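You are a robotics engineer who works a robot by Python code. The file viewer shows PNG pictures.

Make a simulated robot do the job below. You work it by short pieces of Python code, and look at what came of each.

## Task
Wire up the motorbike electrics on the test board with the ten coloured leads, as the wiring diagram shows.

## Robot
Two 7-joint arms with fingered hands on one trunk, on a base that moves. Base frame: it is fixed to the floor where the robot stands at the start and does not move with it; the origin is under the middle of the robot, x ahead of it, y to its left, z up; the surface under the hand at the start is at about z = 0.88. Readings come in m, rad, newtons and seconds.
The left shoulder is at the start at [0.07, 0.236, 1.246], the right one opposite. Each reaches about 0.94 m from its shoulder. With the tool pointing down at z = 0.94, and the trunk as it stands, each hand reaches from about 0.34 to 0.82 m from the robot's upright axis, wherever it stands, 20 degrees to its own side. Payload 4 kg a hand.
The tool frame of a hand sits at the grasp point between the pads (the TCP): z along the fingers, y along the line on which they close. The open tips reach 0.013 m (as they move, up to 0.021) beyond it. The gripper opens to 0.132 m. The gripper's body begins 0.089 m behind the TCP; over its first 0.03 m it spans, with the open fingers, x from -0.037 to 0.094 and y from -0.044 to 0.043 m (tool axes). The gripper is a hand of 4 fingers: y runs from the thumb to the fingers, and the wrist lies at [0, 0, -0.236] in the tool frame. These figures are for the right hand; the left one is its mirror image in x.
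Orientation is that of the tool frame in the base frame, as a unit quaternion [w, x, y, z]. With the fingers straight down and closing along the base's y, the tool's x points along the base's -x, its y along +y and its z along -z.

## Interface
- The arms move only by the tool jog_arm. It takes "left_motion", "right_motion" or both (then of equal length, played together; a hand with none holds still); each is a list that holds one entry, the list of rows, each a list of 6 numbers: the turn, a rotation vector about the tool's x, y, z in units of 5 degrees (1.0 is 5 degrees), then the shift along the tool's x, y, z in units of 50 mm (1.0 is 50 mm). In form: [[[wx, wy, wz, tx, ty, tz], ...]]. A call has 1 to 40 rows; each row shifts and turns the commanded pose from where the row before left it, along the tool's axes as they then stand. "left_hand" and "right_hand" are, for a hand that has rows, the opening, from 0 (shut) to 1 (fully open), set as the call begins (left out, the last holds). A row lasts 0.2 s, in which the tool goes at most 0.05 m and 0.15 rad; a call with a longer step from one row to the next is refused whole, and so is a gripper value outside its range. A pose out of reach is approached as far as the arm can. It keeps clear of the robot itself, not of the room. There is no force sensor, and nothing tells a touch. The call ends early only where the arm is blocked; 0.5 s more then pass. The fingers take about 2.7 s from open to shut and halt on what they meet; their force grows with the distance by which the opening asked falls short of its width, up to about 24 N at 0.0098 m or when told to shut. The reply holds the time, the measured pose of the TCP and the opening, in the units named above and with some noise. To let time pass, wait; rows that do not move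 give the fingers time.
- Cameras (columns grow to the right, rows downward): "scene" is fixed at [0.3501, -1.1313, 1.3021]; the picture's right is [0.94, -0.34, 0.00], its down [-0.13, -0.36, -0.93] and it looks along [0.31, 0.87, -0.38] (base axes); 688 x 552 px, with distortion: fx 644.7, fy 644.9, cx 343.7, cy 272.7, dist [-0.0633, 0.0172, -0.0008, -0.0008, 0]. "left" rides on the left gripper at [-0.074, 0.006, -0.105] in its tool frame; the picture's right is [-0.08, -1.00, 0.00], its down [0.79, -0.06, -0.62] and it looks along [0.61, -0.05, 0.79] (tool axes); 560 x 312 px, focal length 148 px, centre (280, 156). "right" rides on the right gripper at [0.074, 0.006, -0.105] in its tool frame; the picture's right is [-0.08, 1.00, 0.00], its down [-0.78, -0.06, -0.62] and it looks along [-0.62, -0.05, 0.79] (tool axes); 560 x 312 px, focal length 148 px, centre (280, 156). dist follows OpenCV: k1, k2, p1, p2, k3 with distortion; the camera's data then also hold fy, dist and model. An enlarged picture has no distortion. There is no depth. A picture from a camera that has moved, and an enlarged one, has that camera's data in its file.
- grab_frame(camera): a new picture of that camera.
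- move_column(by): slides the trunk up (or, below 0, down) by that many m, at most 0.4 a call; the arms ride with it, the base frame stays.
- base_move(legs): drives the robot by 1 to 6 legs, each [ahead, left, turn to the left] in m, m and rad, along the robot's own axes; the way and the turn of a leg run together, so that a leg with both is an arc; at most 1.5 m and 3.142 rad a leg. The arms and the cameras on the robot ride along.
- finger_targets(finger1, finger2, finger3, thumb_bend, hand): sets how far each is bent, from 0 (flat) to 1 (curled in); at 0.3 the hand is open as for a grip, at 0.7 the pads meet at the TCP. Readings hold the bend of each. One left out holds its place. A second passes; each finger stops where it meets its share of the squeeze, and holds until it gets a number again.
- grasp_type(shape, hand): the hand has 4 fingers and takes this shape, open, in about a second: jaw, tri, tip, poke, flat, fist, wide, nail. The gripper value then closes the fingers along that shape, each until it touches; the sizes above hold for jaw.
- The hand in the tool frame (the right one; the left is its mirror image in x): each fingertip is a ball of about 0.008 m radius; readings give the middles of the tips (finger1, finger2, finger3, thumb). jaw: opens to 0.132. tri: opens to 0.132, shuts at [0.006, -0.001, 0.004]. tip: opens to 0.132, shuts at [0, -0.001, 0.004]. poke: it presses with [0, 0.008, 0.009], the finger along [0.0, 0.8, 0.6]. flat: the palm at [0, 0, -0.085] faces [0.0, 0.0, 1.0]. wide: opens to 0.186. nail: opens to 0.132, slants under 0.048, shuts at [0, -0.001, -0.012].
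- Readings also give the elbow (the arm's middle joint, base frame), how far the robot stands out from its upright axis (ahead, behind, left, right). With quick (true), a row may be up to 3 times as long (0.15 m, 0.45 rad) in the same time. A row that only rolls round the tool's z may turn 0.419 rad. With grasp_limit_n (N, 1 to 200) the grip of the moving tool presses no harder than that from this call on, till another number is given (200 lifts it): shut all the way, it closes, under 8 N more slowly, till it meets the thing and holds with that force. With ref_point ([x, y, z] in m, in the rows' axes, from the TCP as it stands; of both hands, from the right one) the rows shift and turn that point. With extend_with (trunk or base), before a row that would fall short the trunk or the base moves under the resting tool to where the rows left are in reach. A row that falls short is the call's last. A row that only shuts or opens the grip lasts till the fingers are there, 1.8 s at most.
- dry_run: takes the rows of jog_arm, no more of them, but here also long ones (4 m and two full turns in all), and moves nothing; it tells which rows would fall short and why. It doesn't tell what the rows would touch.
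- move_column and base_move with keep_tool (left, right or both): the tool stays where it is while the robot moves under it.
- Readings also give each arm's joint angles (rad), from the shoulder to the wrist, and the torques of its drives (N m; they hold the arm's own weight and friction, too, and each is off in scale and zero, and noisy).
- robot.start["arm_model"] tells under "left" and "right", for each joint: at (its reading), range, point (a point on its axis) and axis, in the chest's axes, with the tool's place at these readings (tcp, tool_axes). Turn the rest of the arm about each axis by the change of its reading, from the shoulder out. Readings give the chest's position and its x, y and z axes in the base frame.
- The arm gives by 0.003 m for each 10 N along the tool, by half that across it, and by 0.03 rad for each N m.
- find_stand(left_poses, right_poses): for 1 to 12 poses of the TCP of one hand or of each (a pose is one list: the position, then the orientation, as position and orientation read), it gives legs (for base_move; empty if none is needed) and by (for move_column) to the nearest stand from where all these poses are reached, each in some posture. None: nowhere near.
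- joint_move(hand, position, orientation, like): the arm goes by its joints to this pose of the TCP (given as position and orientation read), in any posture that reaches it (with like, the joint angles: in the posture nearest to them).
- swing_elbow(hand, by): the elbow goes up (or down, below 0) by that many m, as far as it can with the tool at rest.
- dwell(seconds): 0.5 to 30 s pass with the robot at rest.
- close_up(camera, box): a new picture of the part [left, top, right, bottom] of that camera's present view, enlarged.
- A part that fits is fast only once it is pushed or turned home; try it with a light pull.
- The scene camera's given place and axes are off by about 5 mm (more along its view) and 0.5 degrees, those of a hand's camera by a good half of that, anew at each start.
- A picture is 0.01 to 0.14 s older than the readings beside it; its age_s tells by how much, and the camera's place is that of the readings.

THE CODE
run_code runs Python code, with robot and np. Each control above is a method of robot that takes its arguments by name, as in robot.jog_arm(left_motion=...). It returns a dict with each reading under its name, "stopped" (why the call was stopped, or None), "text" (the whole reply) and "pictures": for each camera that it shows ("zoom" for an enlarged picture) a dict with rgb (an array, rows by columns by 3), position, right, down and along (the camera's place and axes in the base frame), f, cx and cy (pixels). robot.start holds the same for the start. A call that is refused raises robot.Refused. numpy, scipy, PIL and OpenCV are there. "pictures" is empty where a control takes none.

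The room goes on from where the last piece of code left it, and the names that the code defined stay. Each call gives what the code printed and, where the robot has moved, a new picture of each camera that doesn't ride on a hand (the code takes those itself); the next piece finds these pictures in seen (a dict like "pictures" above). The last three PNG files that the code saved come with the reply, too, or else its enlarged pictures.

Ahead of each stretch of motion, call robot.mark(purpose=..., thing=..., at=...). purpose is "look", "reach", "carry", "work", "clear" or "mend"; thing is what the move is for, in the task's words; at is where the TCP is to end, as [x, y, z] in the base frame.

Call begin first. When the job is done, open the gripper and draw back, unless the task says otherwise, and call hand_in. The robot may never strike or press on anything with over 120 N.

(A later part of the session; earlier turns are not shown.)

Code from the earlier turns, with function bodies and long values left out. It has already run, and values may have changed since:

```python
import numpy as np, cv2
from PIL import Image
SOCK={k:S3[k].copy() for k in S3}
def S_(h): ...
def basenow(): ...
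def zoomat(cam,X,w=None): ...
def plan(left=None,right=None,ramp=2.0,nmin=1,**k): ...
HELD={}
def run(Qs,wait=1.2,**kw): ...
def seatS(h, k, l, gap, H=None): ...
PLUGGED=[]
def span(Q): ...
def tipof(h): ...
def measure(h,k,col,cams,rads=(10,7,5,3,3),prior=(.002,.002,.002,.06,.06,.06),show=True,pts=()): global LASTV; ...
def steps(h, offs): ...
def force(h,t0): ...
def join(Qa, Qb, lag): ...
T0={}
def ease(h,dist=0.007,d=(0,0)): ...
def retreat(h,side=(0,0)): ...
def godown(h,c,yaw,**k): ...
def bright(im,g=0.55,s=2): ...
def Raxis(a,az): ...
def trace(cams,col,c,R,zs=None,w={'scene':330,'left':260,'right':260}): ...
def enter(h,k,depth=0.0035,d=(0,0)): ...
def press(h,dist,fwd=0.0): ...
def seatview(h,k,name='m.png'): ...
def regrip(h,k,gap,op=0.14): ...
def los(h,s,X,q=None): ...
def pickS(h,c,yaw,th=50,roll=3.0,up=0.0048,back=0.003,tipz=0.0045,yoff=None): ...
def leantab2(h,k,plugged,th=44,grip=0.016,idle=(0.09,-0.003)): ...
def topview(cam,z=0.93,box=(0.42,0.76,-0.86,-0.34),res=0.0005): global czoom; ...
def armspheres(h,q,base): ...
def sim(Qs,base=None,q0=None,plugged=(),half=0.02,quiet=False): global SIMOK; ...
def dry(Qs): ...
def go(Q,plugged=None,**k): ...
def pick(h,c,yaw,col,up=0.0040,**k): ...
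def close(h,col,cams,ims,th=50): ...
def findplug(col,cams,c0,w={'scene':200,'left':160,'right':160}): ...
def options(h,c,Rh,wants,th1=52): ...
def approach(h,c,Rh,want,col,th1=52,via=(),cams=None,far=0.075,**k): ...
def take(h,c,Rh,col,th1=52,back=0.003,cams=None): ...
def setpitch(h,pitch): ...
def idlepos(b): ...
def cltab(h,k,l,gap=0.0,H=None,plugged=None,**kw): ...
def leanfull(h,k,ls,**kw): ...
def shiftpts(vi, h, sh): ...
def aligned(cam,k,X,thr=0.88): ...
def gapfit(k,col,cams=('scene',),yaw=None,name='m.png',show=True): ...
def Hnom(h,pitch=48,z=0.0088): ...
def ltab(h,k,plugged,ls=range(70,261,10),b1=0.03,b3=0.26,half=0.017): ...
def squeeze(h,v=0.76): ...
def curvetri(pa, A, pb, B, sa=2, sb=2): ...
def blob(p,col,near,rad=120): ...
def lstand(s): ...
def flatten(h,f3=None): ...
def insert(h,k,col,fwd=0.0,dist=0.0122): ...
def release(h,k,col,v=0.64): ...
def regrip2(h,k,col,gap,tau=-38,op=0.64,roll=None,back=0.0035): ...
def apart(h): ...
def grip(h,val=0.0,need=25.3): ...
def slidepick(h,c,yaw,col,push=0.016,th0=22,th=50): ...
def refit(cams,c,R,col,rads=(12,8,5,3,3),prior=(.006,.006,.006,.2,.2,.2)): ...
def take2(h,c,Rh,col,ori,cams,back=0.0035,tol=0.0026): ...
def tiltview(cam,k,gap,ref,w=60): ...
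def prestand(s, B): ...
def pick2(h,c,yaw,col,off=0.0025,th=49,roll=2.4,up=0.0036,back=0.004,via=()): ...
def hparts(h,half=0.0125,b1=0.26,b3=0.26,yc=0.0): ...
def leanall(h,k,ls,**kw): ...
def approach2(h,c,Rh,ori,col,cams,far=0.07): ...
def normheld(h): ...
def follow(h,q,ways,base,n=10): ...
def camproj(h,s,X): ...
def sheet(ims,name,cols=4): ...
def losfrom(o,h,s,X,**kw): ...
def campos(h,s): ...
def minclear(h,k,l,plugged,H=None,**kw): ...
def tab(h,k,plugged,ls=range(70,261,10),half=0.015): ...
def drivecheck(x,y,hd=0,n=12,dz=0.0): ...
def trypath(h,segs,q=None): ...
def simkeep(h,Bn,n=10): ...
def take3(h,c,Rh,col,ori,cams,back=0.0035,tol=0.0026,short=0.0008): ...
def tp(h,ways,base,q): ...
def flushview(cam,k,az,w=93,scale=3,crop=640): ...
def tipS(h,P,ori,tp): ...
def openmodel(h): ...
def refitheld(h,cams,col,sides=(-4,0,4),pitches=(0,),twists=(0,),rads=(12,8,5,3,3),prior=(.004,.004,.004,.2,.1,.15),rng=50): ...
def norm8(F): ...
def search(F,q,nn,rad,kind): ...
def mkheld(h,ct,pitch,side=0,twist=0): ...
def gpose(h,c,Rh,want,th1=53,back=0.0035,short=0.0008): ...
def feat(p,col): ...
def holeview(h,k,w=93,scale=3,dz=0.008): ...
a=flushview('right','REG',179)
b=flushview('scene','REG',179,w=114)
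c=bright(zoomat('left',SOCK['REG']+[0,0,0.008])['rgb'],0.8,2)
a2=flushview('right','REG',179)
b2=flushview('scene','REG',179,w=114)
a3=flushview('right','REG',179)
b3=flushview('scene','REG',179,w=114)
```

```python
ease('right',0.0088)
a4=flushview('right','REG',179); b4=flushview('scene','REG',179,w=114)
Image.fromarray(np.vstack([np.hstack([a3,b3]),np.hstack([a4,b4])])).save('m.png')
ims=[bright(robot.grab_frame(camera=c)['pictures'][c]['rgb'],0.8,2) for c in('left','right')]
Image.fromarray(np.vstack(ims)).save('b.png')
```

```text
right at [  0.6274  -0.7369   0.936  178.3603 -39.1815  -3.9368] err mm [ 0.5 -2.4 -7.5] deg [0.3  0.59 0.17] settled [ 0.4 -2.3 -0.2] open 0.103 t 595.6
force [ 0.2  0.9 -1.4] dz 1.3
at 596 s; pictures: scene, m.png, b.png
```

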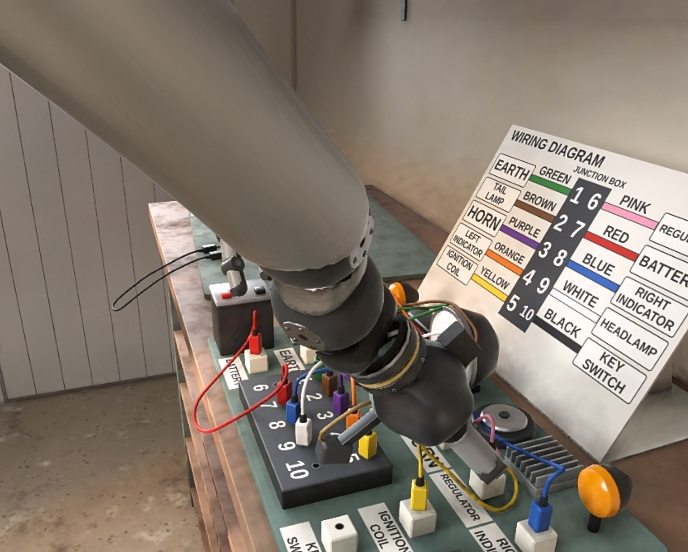

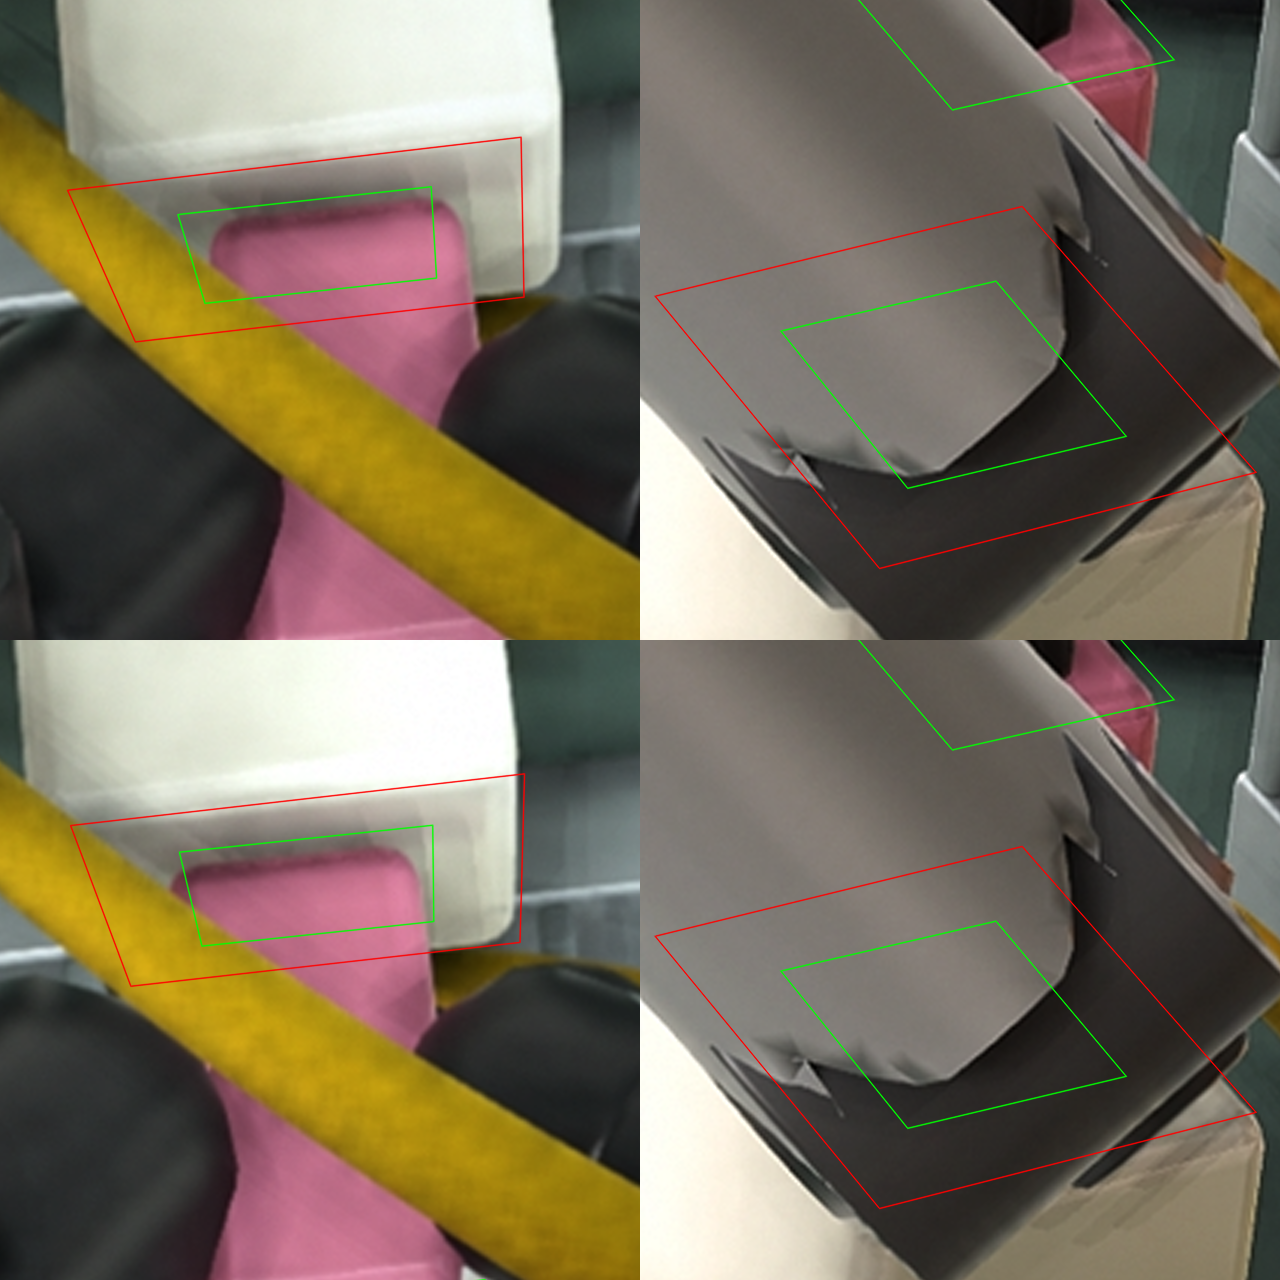

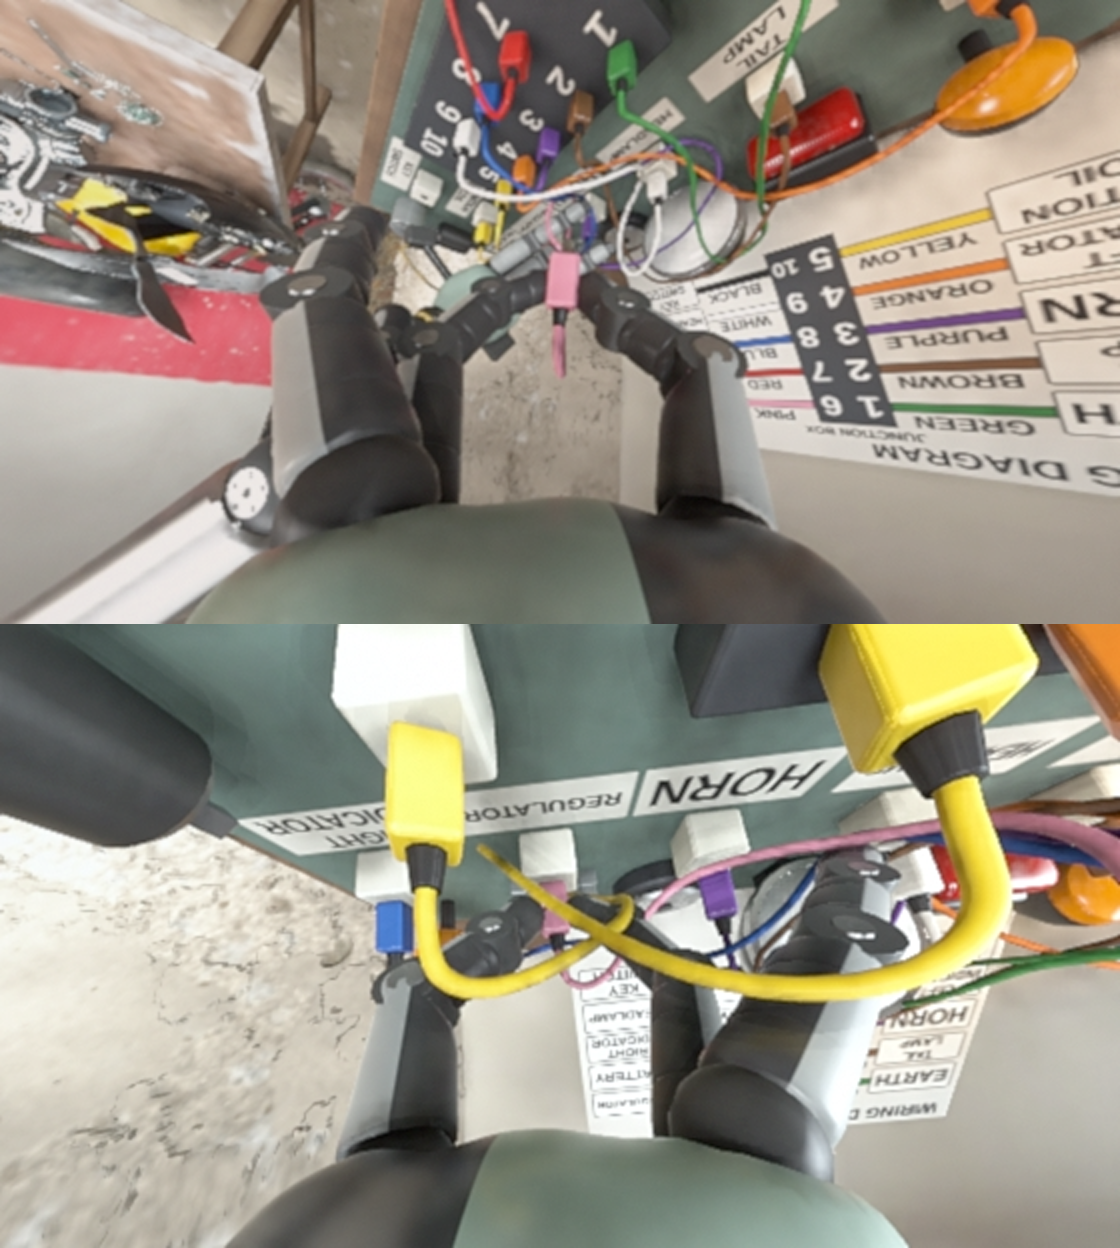

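```python
ease('right',0.0035)
a5=flushview('right','REG',179); b5=flushview('scene','REG',179,w=114)
Image.fromarray(np.vstack([np.hstack([a4,b4]),np.hstack([a5,b5])])).save('m.png')
leanall('left','6',(115,120,125,130,135),half=0.0125)
print(seatS('left','6',127,0.018))
```

```text
right at [  0.6274  -0.7359   0.936  178.4506 -39.0185  -3.8951] err mm [ 0.   1.  -3.6] deg [0.09 0.16 0.04] settled [ 0.5 -1.2 -0.6] open 0.103 t 596.0
force [-4.9 -2.1  9. ] dz -0.1
l 6 115 f2 14p7 th 7p1 body -12bat
l 6 120 f2 13p7 th 10p1 body -1bat
l 6 125 f2 12p7 th 13p1 body 7bat
l 6 130 f2 11p7 th 15p1 body 18bat
l 6 135 f2 10p7 th 18p1
[   0.4899   -0.5342    0.9512 -234.2422  -37.9816    4.6295]
at 596 s; pictures: scene, m.png
```

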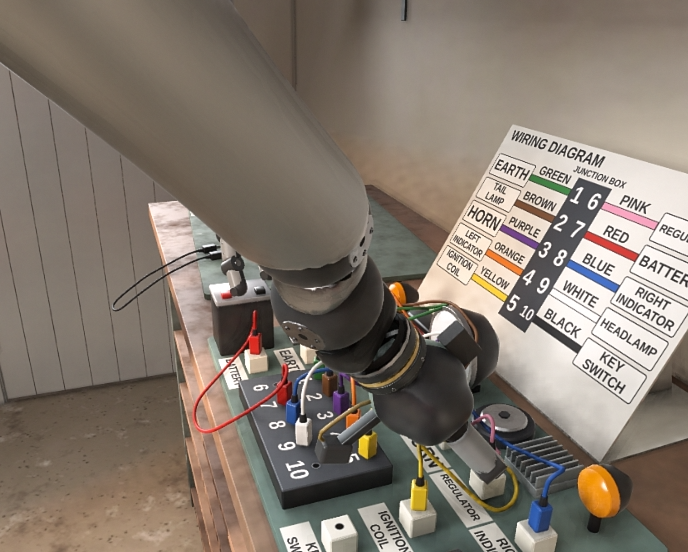

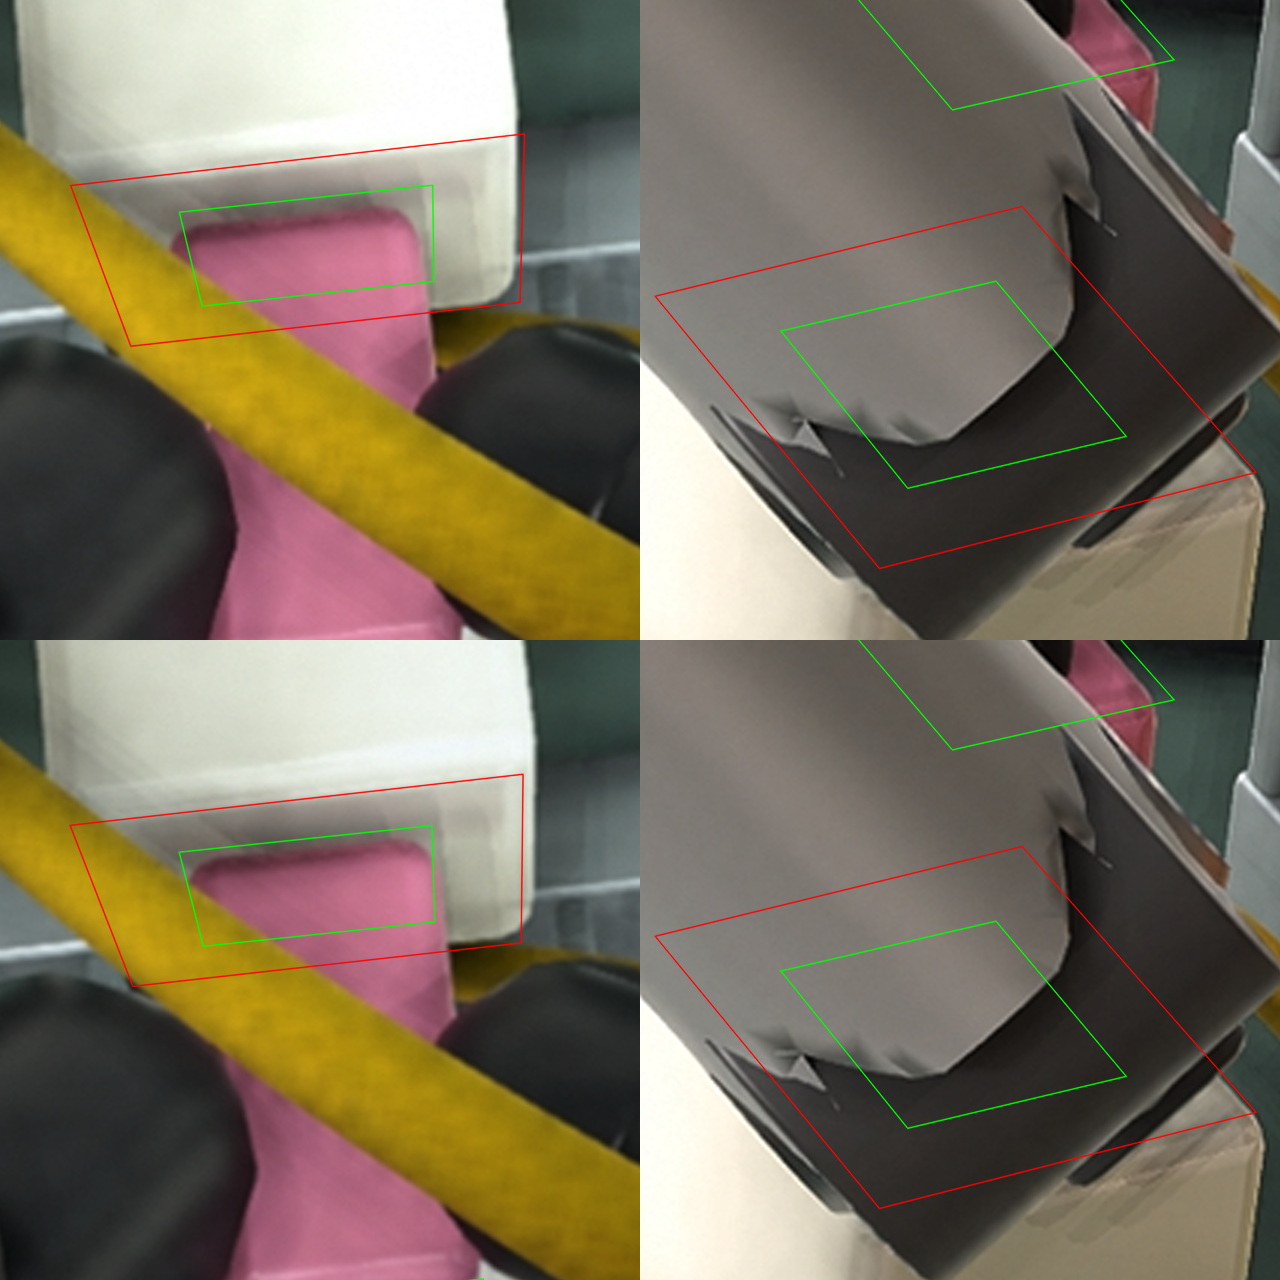

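```python
hl=seatS('left','6',130,0.018); X=SOCK['6']+[0,0,0.012]
res=[]
for x in(0.56,0.60,0.64):
 for y in(-0.66,-0.70,-0.74):
  for z in(1.08,1.12):
   for psi in(150,130,110,90):
    for tau in(-30,-10,10,30):
        s=np.array([x,y,z,psi,tau,0.]); uv=camproj('right',s,X)
        if not(30<uv[0]<530 and 20<uv[1]<200): continue
        o=campos('right',s); l1=losfrom(o,'left',hl,X); l2=losfrom(o+(X-o)*0.08,'right',s,X); l3=los('right',s,X)
        if l1>0.002 and l2>0.01 and l3>0.02: res.append((uv[2],s.tolist(),uv[:2].tolist(),l1,l2,l3))
res.sort(); 
for r_ in res[:25]: print(r_)
print(los('left',hl,X),los('left',hl,SOCK['6']))
```

```text
(np.float64(287.0), [0.56, -0.66, 1.08, 90.0, 10.0, 0.0], [224.0, 23.0], 0.004, 0.067, 0.086)
(np.float64(300.0), [0.6, -0.66, 1.08, 90.0, 10.0, 0.0], [196.0, 26.0], 0.003, 0.069, 0.117)
(np.float64(308.0), [0.56, -0.66, 1.08, 130.0, 30.0, 0.0], [293.0, 58.0], 0.005, 0.047, 0.089)
(np.float64(308.0), [0.56, -0.66, 1.08, 150.0, 30.0, 0.0], [321.0, 66.0], 0.005, 0.042, 0.098)
(np.float64(309.0), [0.56, -0.66, 1.08, 110.0, 30.0, 0.0], [265.0, 60.0], 0.005, 0.05, 0.084)
(np.float64(311.0), [0.56, -0.66, 1.08, 90.0, 30.0, 0.0], [239.0, 72.0], 0.005, 0.049, 0.084)
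(np.float64(319.0), [0.6, -0.66, 1.08, 150.0, 30.0, 0.0], [309.0, 46.0], 0.005, 0.047, 0.134)
(np.float64(320.0), [0.6, -0.66, 1.08, 130.0, 30.0, 0.0], [275.0, 43.0], 0.005, 0.054, 0.124)
(np.float64(321.0), [0.6, -0.66, 1.08, 110.0, 30.0, 0.0], [243.0, 54.0], 0.005, 0.057, 0.118)
(np.float64(322.0), [0.56, -0.66, 1.12, 150.0, 10.0, 0.0], [322.0, 24.0], 0.003, 0.048, 0.119)
(np.float64(323.0), [0.6, -0.66, 1.08, 90.0, 30.0, 0.0], [217.0, 74.0], 0.005, 0.049, 0.115)
(np.float64(324.0), [0.56, -0.66, 1.12, 90.0, 10.0, 0.0], [232.0, 31.0], 0.004, 0.066, 0.115)
(np.float64(325.0), [0.56, -0.7, 1.08, 130.0, 30.0, 0.0], [308.0, 37.0], 0.005, 0.048, 0.086)
(np.float64(325.0), [0.56, -0.7, 1.08, 150.0, 30.0, 0.0], [341.0, 52.0], 0.004, 0.042, 0.096)
(np.float64(326.0), [0.56, -0.7, 1.08, 110.0, 30.0, 0.0], [271.0, 36.0], 0.005, 0.056, 0.079)
(np.float64(328.0), [0.56, -0.7, 1.08, 90.0, 30.0, 0.0], [237.0, 48.0], 0.005, 0.062, 0.077)
(np.float64(334.0), [0.64, -0.66, 1.08, 150.0, 30.0, 0.0], [296.0, 25.0], 0.004, 0.054, 0.171)
(np.float64(335.0), [0.6, -0.7, 1.08, 150.0, 30.0, 0.0], [329.0, 31.0], 0.007, 0.047, 0.135)
(np.float64(335.0), [0.64, -0.66, 1.08, 130.0, 30.0, 0.0], [256.0, 29.0], 0.004, 0.058, 0.161)
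(np.float64(336.0), [0.6, -0.7, 1.08, 130.0, 30.0, 0.0], [289.0, 22.0], 0.007, 0.055, 0.124)
(np.float64(336.0), [0.6, -0.66, 1.12, 90.0, 10.0, 0.0], [208.0, 34.0], 0.003, 0.067, 0.141)
(np.float64(337.0), [0.6, -0.7, 1.08, 110.0, 30.0, 0.0], [248.0, 29.0], 0.007, 0.064, 0.116)
(np.float64(337.0), [0.64, -0.66, 1.08, 110.0, 30.0, 0.0], [221.0, 47.0], 0.004, 0.062, 0.153)
(np.float64(339.0), [0.6, -0.7, 1.08, 90.0, 30.0, 0.0], [214.0, 50.0], 0.007, 0.061, 0.112)
(np.float64(340.0), [0.64, -0.66, 1.08, 90.0, 30.0, 0.0], [195.0, 76.0], 0.004, 0.05, 0.15)
0.005 0.013
at 596 s; pictures: none, as the robot has not moved
```

```python
vp=np.array([0.60,-0.72,1.12,135,20,0.])
Qa=plan(right=retreat('right')+[vp]); Qb=plan(left=[hl+[0.005,-0.005,0.05,0,0,0],hl+[0,0,0.002,0,0,0]],v=0.03)
Q=join(Qa,Qb,7); qq=sim(Q,plugged=PLUGGED+['REG'],half=0.0125); dry(Q); print(los('right',vp,X,qq['right']),camproj('right',vp,X))
```

```text
left rows 15 joint margin min 0.61 end 0.69 | hand 0.013 p7 at 14 | arm 0.082 bat at 14 q [ 1.03  0.61 -1.66  1.82 -0.49 -0.53 -0.09]
right rows 15 joint margin min 0.02 end 0.06 | hand -0.003 pREG at 0 | arm 0.068 shelf at 15 q [ 1.72  0.18 -2.29  0.68 -1.4   0.95  1.13]
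arm-arm 0.061 at 4, end 0.212
dry ok
0.139 [306.  -8. 364.]
at 596 s; pictures: scene
```

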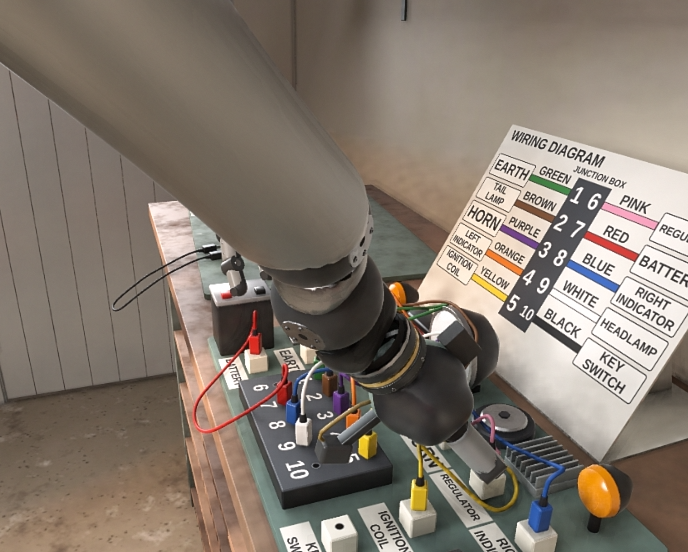

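```python
rt=retreat('right')
for vp in ([0.56,-0.68,1.09,100,20,0],[0.56,-0.68,1.09,90,25,0],[0.55,-0.69,1.10,110,25,0],[0.56,-0.67,1.09,80,25,0],[0.53,-0.69,1.10,95,25,0],[0.56,-0.66,1.09,90,12,0]):
    vp=np.array(vp,float); r_=trypath('right',[([S_('right')]+rt+[vp],basenow())]); print(vp,r_,los('right',vp,X,r_[2]),camproj('right',vp,X),losfrom(campos('right',vp),'left',hl,X))
```

```text
[  0.56  -0.68   1.09 100.    20.     0.  ] ('margin 0.02 end 0.13', (0.109, 'scenecam'), array([ 1.51,  0.62, -1.6 ,  1.33, -1.33,  0.28,  2.05])) 0.086 [248.  29. 314.] 0.005
[ 0.56 -0.68  1.09 90.   25.    0.  ] ('margin 0.02 end 0.21', (0.109, 'scenecam'), array([ 1.44,  0.71, -1.53,  1.41, -1.26,  0.27,  2.21])) 0.086 [236.  51. 322.] 0.005
[  0.55  -0.69   1.1  110.    25.     0.  ] ('margin 0.02 end 0.10', (0.109, 'scenecam'), array([ 1.54,  0.61, -1.66,  1.25, -1.37,  0.44,  1.8 ])) 0.083 [274.  36. 331.] 0.004
[ 0.56 -0.67  1.09 80.   25.    0.  ] ('margin 0.02 end 0.26', (0.109, 'scenecam'), array([ 1.41,  0.74, -1.49,  1.52, -1.2 ,  0.17,  2.44])) 0.09 [226.  68. 320.] 0.006
[ 0.53 -0.69  1.1  95.   25.    0.  ] ('margin 0.02 end 0.20', (0.109, 'scenecam'), array([ 1.48,  0.77, -1.57,  1.52, -1.27,  0.31,  2.17])) 0.07 [262.  43. 329.] 0.003
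[ 0.56 -0.66  1.09 90.   12.    0.  ] ('margin 0.02 end 0.13', (0.109, 'scenecam'), array([ 1.54,  0.56, -1.64,  1.43, -1.33,  0.14,  2.37])) 0.093 [228.  31. 299.] 0.005
at 596 s; pictures: none, as the robot has not moved
```

```python
vp=np.array([0.56,-0.68,1.10,85,25,0.]); mid=np.array([0.575,-0.73,1.09,150,-18,0.])
Qa=plan(right=retreat('right')+[mid,vp]); Qb=plan(left=[hl+[0.005,-0.005,0.05,0,0,0],hl+[0,0,0.002,0,0,0]],v=0.03)
Q=join(Qa,Qb,len(Qa['right'])-len(Qb['left'])); qq=sim(Q,plugged=PLUGGED+['REG'],half=0.0125)
if dry(Q) and SIMOK:
    release('right','REG','pink')
    Qa=plan(right=retreat('right')+[mid,vp]); Q=join(Qa,Qb,len(Qa['right'])-len(Qb['left']))
    k=8; run({h:Q[h][:k+1] for h in Q},wait=0.0) if False else None
    robot.mark(purpose='carry',thing='pink plug to junction box socket 6',at=[float(x) for x in hl[:3]])
    run(Q)
    ims=[bright(robot.grab_frame(camera=c)['pictures'][c]['rgb'],0.8,2) for c in('left','right')]
    Image.fromarray(np.vstack(ims)).save('b.png'); HP=HELD['left']
    measure('left','6','pink',('left','scene','right'),rads=(10,7,5,3,3),prior=(.003,.003,.003,.06,.06,.06));
```

```text
left rows 20 joint margin min 0.59 end 0.69 | hand 0.013 p7 at 20 | arm 0.082 bat at 20 q [ 1.01  0.61 -1.65  1.82 -0.5  -0.54 -0.1 ]
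right rows 20 joint margin min 0.06 end 0.33 | hand -0.003 pREG at 0 | arm 0.110 key at 0 q [ 1.54  0.74 -1.68  1.49 -1.14  0.3   2.38]
arm-arm 0.060 at 4, end 0.160
dry ok
right [0.03, 0.64, 0.02, 0.63]
right at [ 0.5603 -0.6791  1.1002 85.2021 25.295   0.0461] err mm [0.3 0.9 0.2] deg [0.2  0.29 0.05] settled [0.3 0.8 0.9] open 0.1084 t 601.7
left at [   0.4879   -0.534     0.9532 -231.4445  -37.8492    4.7279] err mm [-2.1  0.2 -0. ] deg [-0.2   0.13  0.1 ] settled [ 1.8  0.4 -1.8] open 0.0113 t 601.7
   left hole 0.99 [-0.4 -1.   0.8]
   scene no hole 0.53
   right hole 0.99 [-0.4  0.4  0.3]
left 6 tip-hole mm [-2.1 -2.2 11. ] axis [-0.004 -0.032 -0.999] gap 20.7 | in tool [-1.6  0.8  3.2] pitch 53.4 side -2.5 e 0.64
at 602 s; pictures: scene, b.png, m.png
```

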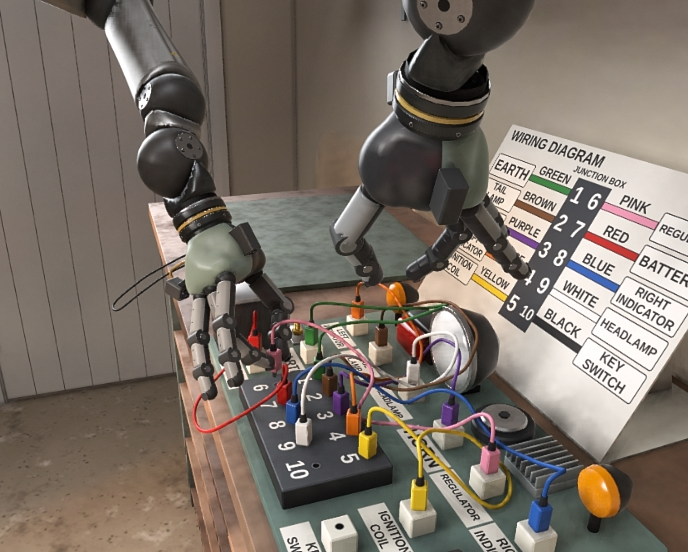

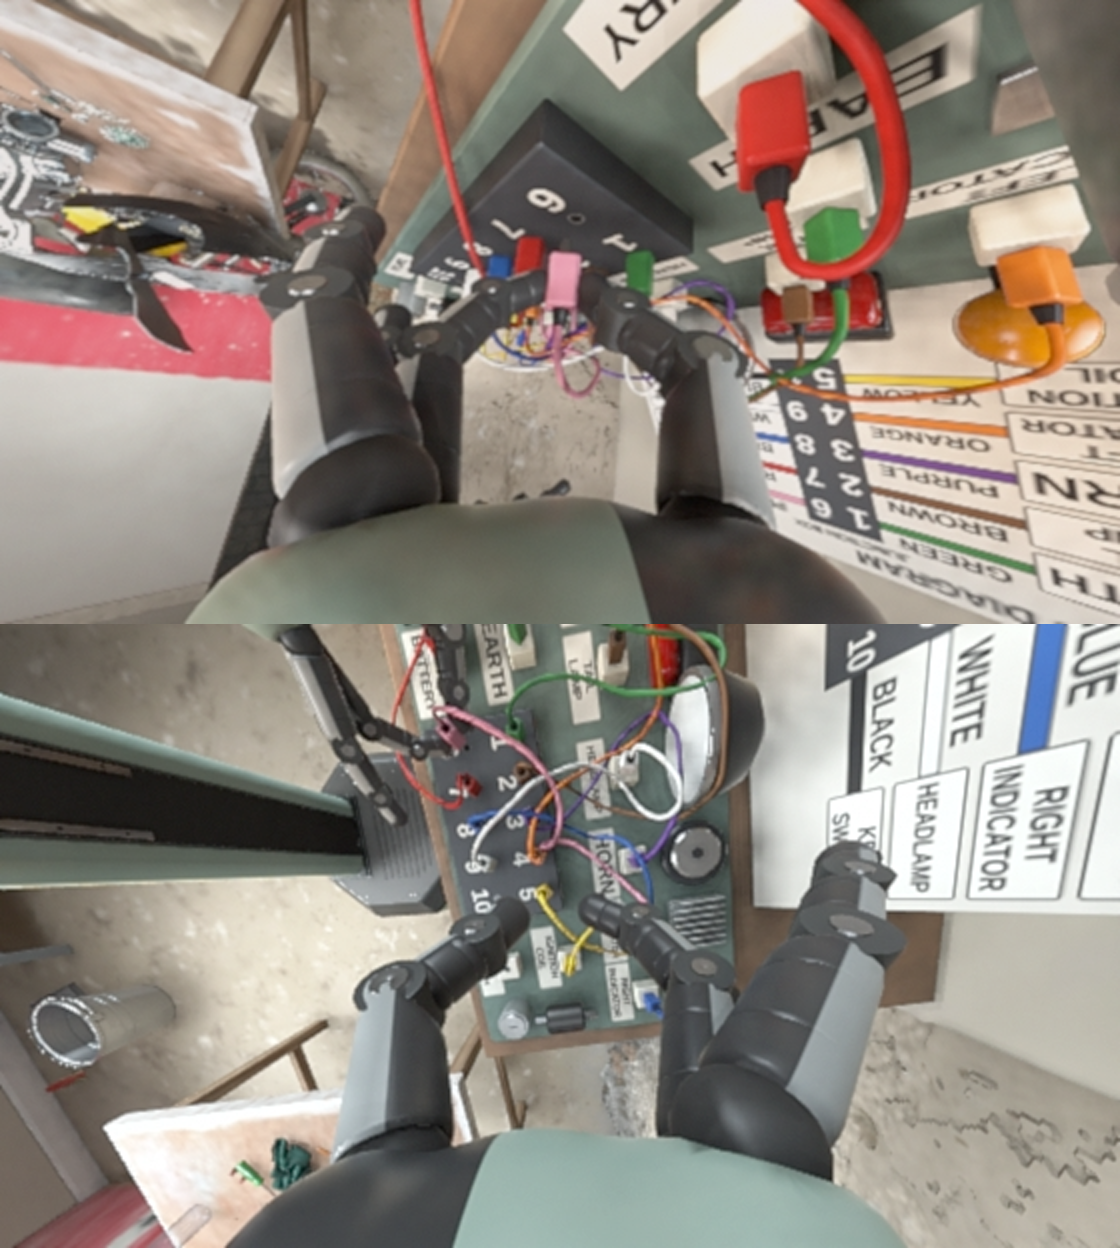

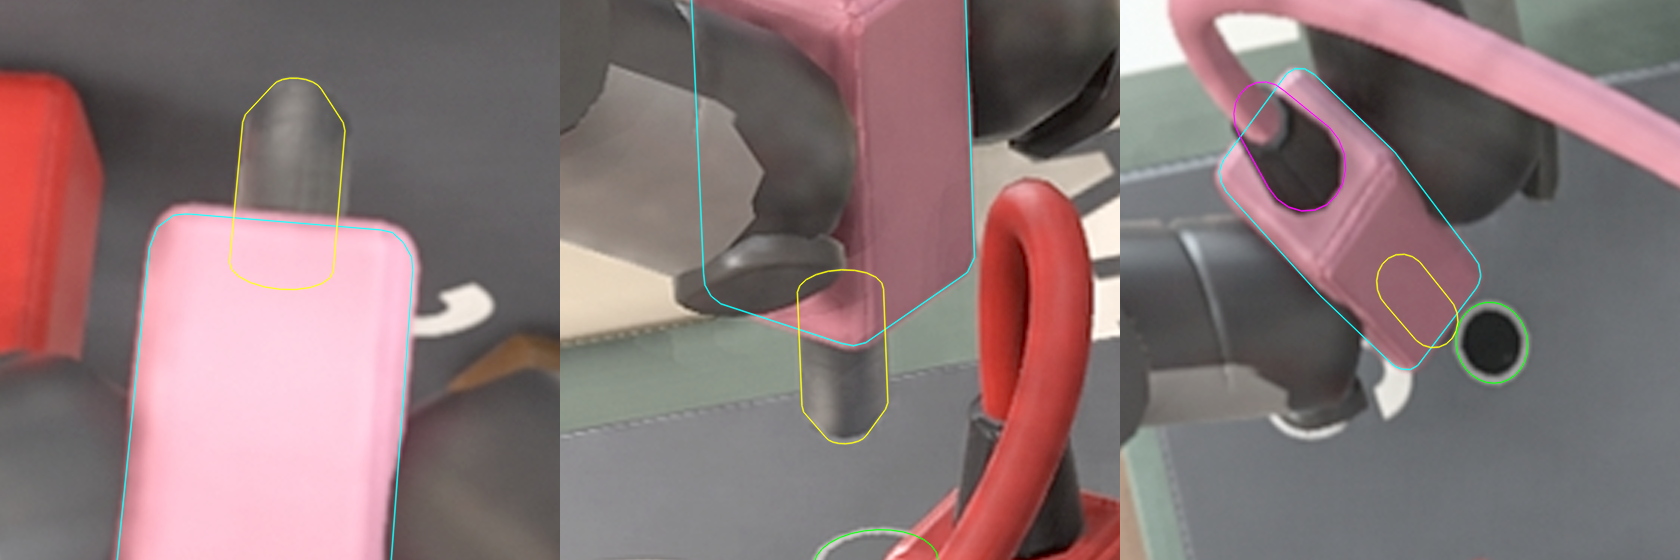

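```python
normheld('left'); i1=measure('left','6','pink',('left','scene','right'),rads=(5,4,3,3),prior=(.003,.003,.003,.06,.06,.06),show=False); normheld('left')
i2=gapfit('REG','pink',show=False); sheet(i1+i2,'m.png',2)
leanall('left','6',(126,128,130,132),half=0.0125)
```

```text
left hole 0.99 [-0.4 -1.   0.8]
   scene no hole 0.54
   right hole 0.99 [-0.4  0.4  0.3]
left 6 tip-hole mm [-2.1 -2.3 10.9] axis [-0.003 -0.033 -0.999] gap 20.7 | in tool [-1.5  0.8  3.3] pitch 53.5 side -2.5 e 0.63
REG pink gap 0.1 xy [ 0.  -0.1] axis [-0.013 -0.019 -1.   ] e 0.68 []
l 6 126 f2 13p7 th 15p1 body 11bat
l 6 128 f2 12p7 th 16p1 body 15bat
l 6 130 f2 12p7 th 17p1 body 20bat
l 6 132 f2 12p7 th 18p1
at 602 s; pictures: m.png
```

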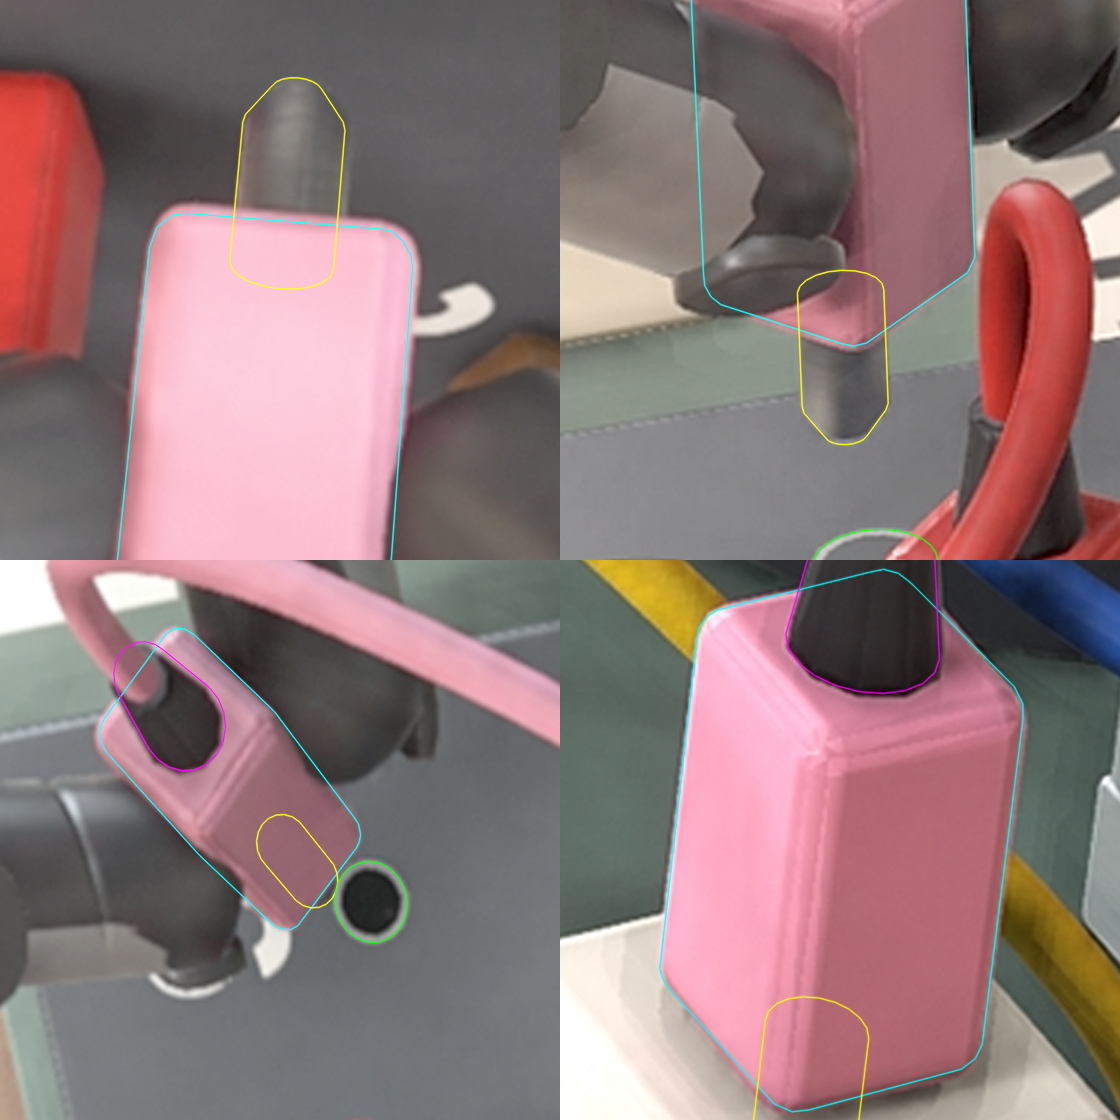

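```python
insert('left','6','pink',fwd=-0.0006,dist=0.013); i2=gapfit('6','pink',cams=('scene','right'))
```

```text
left at [   0.4897   -0.5325    0.9419 -232.5542  -36.8345    2.8648] err mm [-0.2  0.   3.1] deg [-0.12 -0.37 -0.2 ] settled [ 1.4  0.8 -1.1] open 0.0113 t 602.6
force [ 2.7 -2.7 -6.1]
tip-hole [-0.  -0.1 -0.4]
NOT PRESSED
6 pink gap 3.7 xy [ 0.1 -0. ] axis [-0.007  0.002 -1.   ] e 0.63 [[-0.5, -0.0, 0.1]]
at 603 s; pictures: scene, t.png, m.png
```

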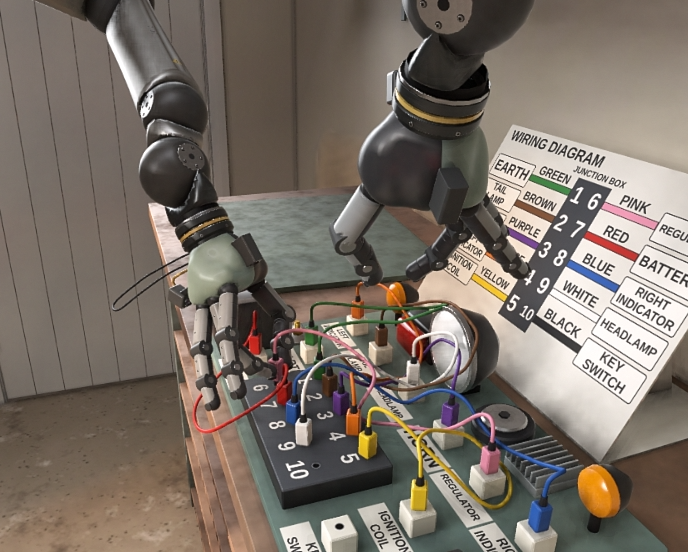

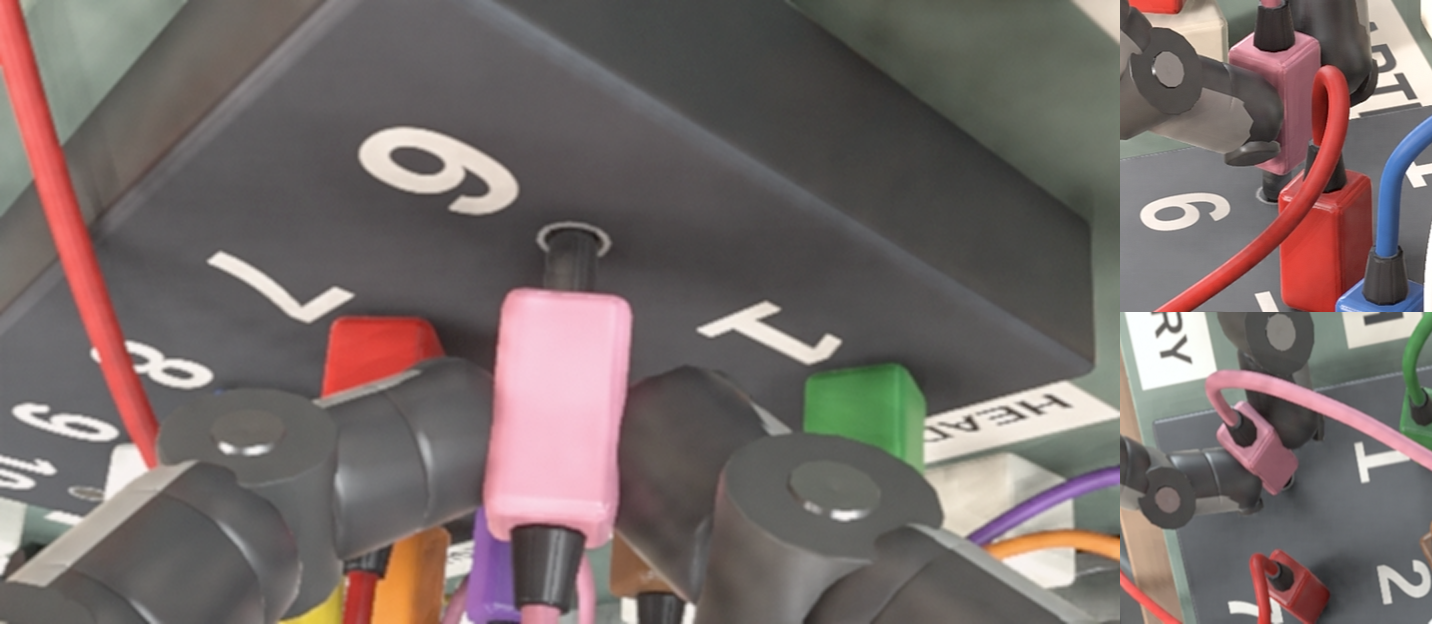

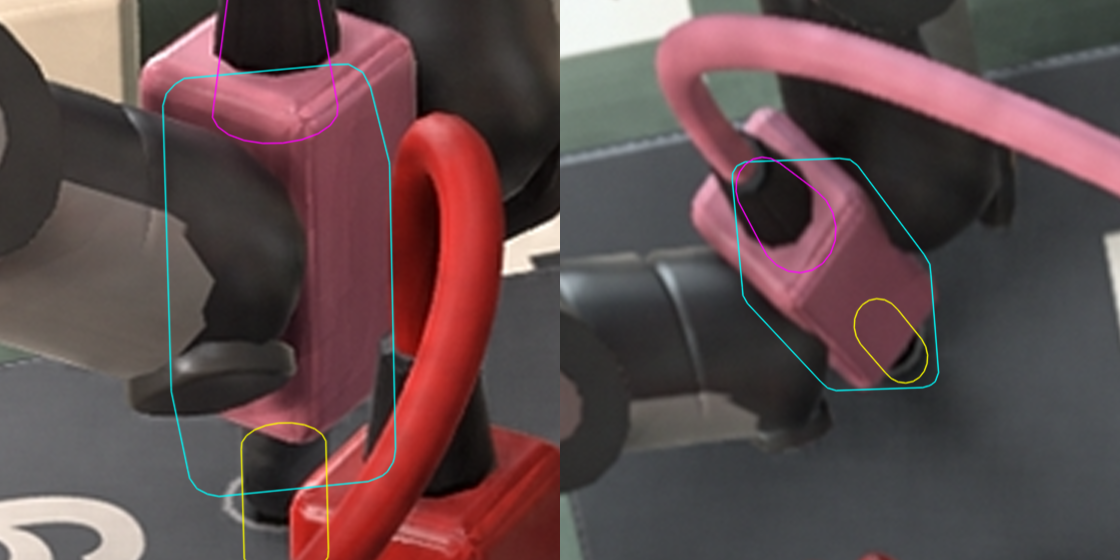

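```python
press('left',0.0135,-0.0008); seatview('left','6','t.png'); i2=gapfit('6','pink',cams=('scene','right'),yaw=38)
```

```text
left at [   0.4909   -0.533     0.9326 -232.3015  -37.1668    2.9881] err mm [ 1.7 -1.1  4.2] deg [ 0.25 -0.33  0.12] settled [ 1.8  0.3 -0.1] open 0.0115 t 604.0
force [  2.6  -2.5 -16.4] dz -9.3
6 pink gap 0.1 xy [ 0.2 -0.1] axis [-0.002 -0.009 -1.   ] e 0.69 [[1.3, -0.5, -0.5]]
at 604 s; pictures: scene, t.png, m.png
```

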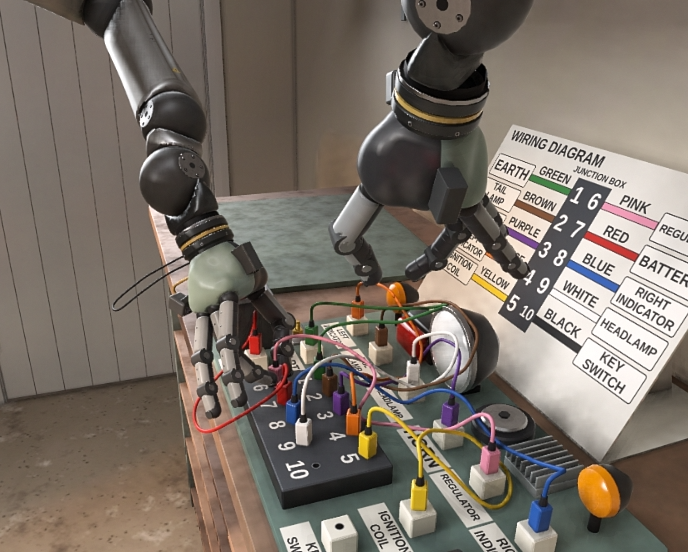

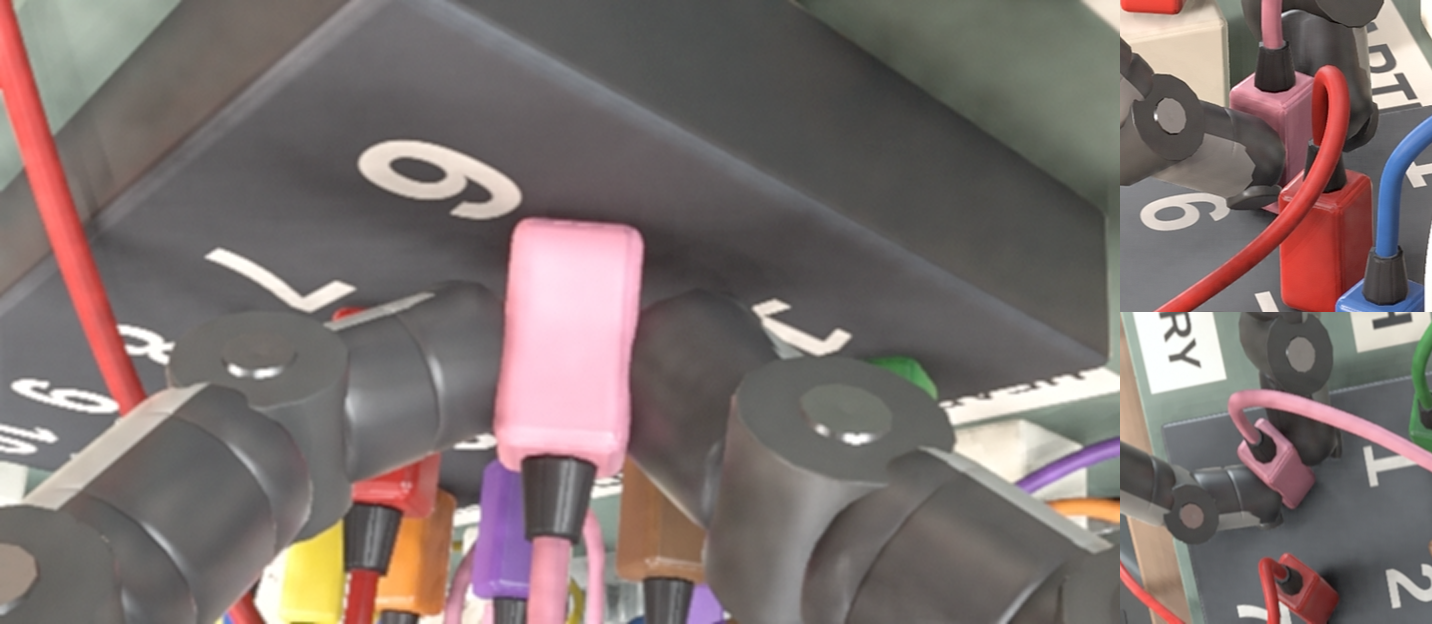

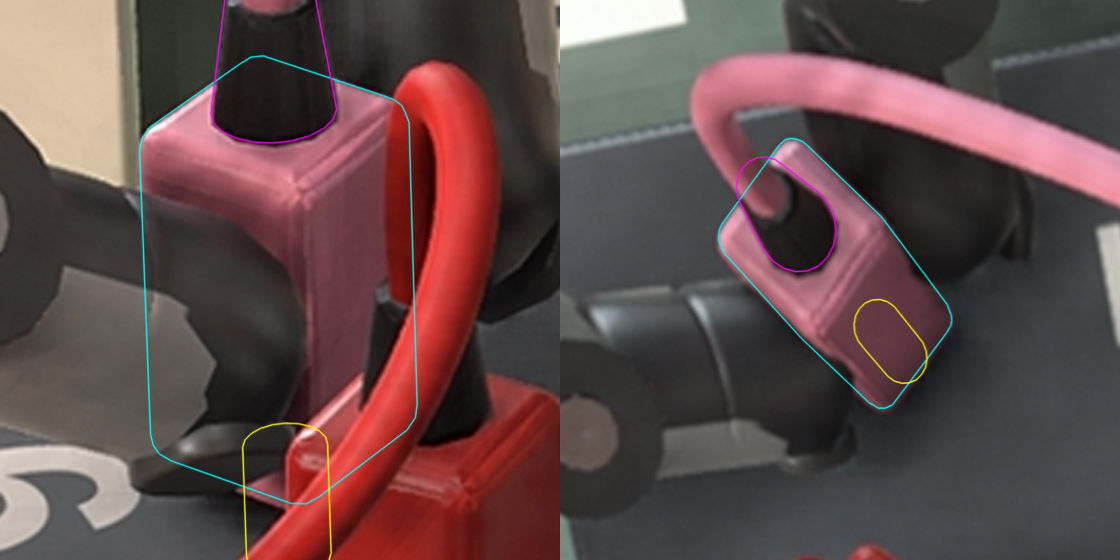

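```python
ease('left',0.0095); i2=gapfit('6','pink',cams=('scene','right'),yaw=38)
```

```text
left at [   0.4899   -0.5319    0.9325 -232.4402  -36.54      2.9707] err mm [-1.   1.1 -9.5] deg [-0.14  0.63 -0.02] settled [ 1.7  1.8 -1.4] open 0.0113 t 604.6
force [1.5 1.1 3. ] dz -0.0
6 pink gap 0.2 xy [ 0.1 -0.1] axis [ 0.01  -0.015 -1.   ] e 0.66 [[-0.1, -0.7, -0.1]]
at 605 s; pictures: scene, m.png
```

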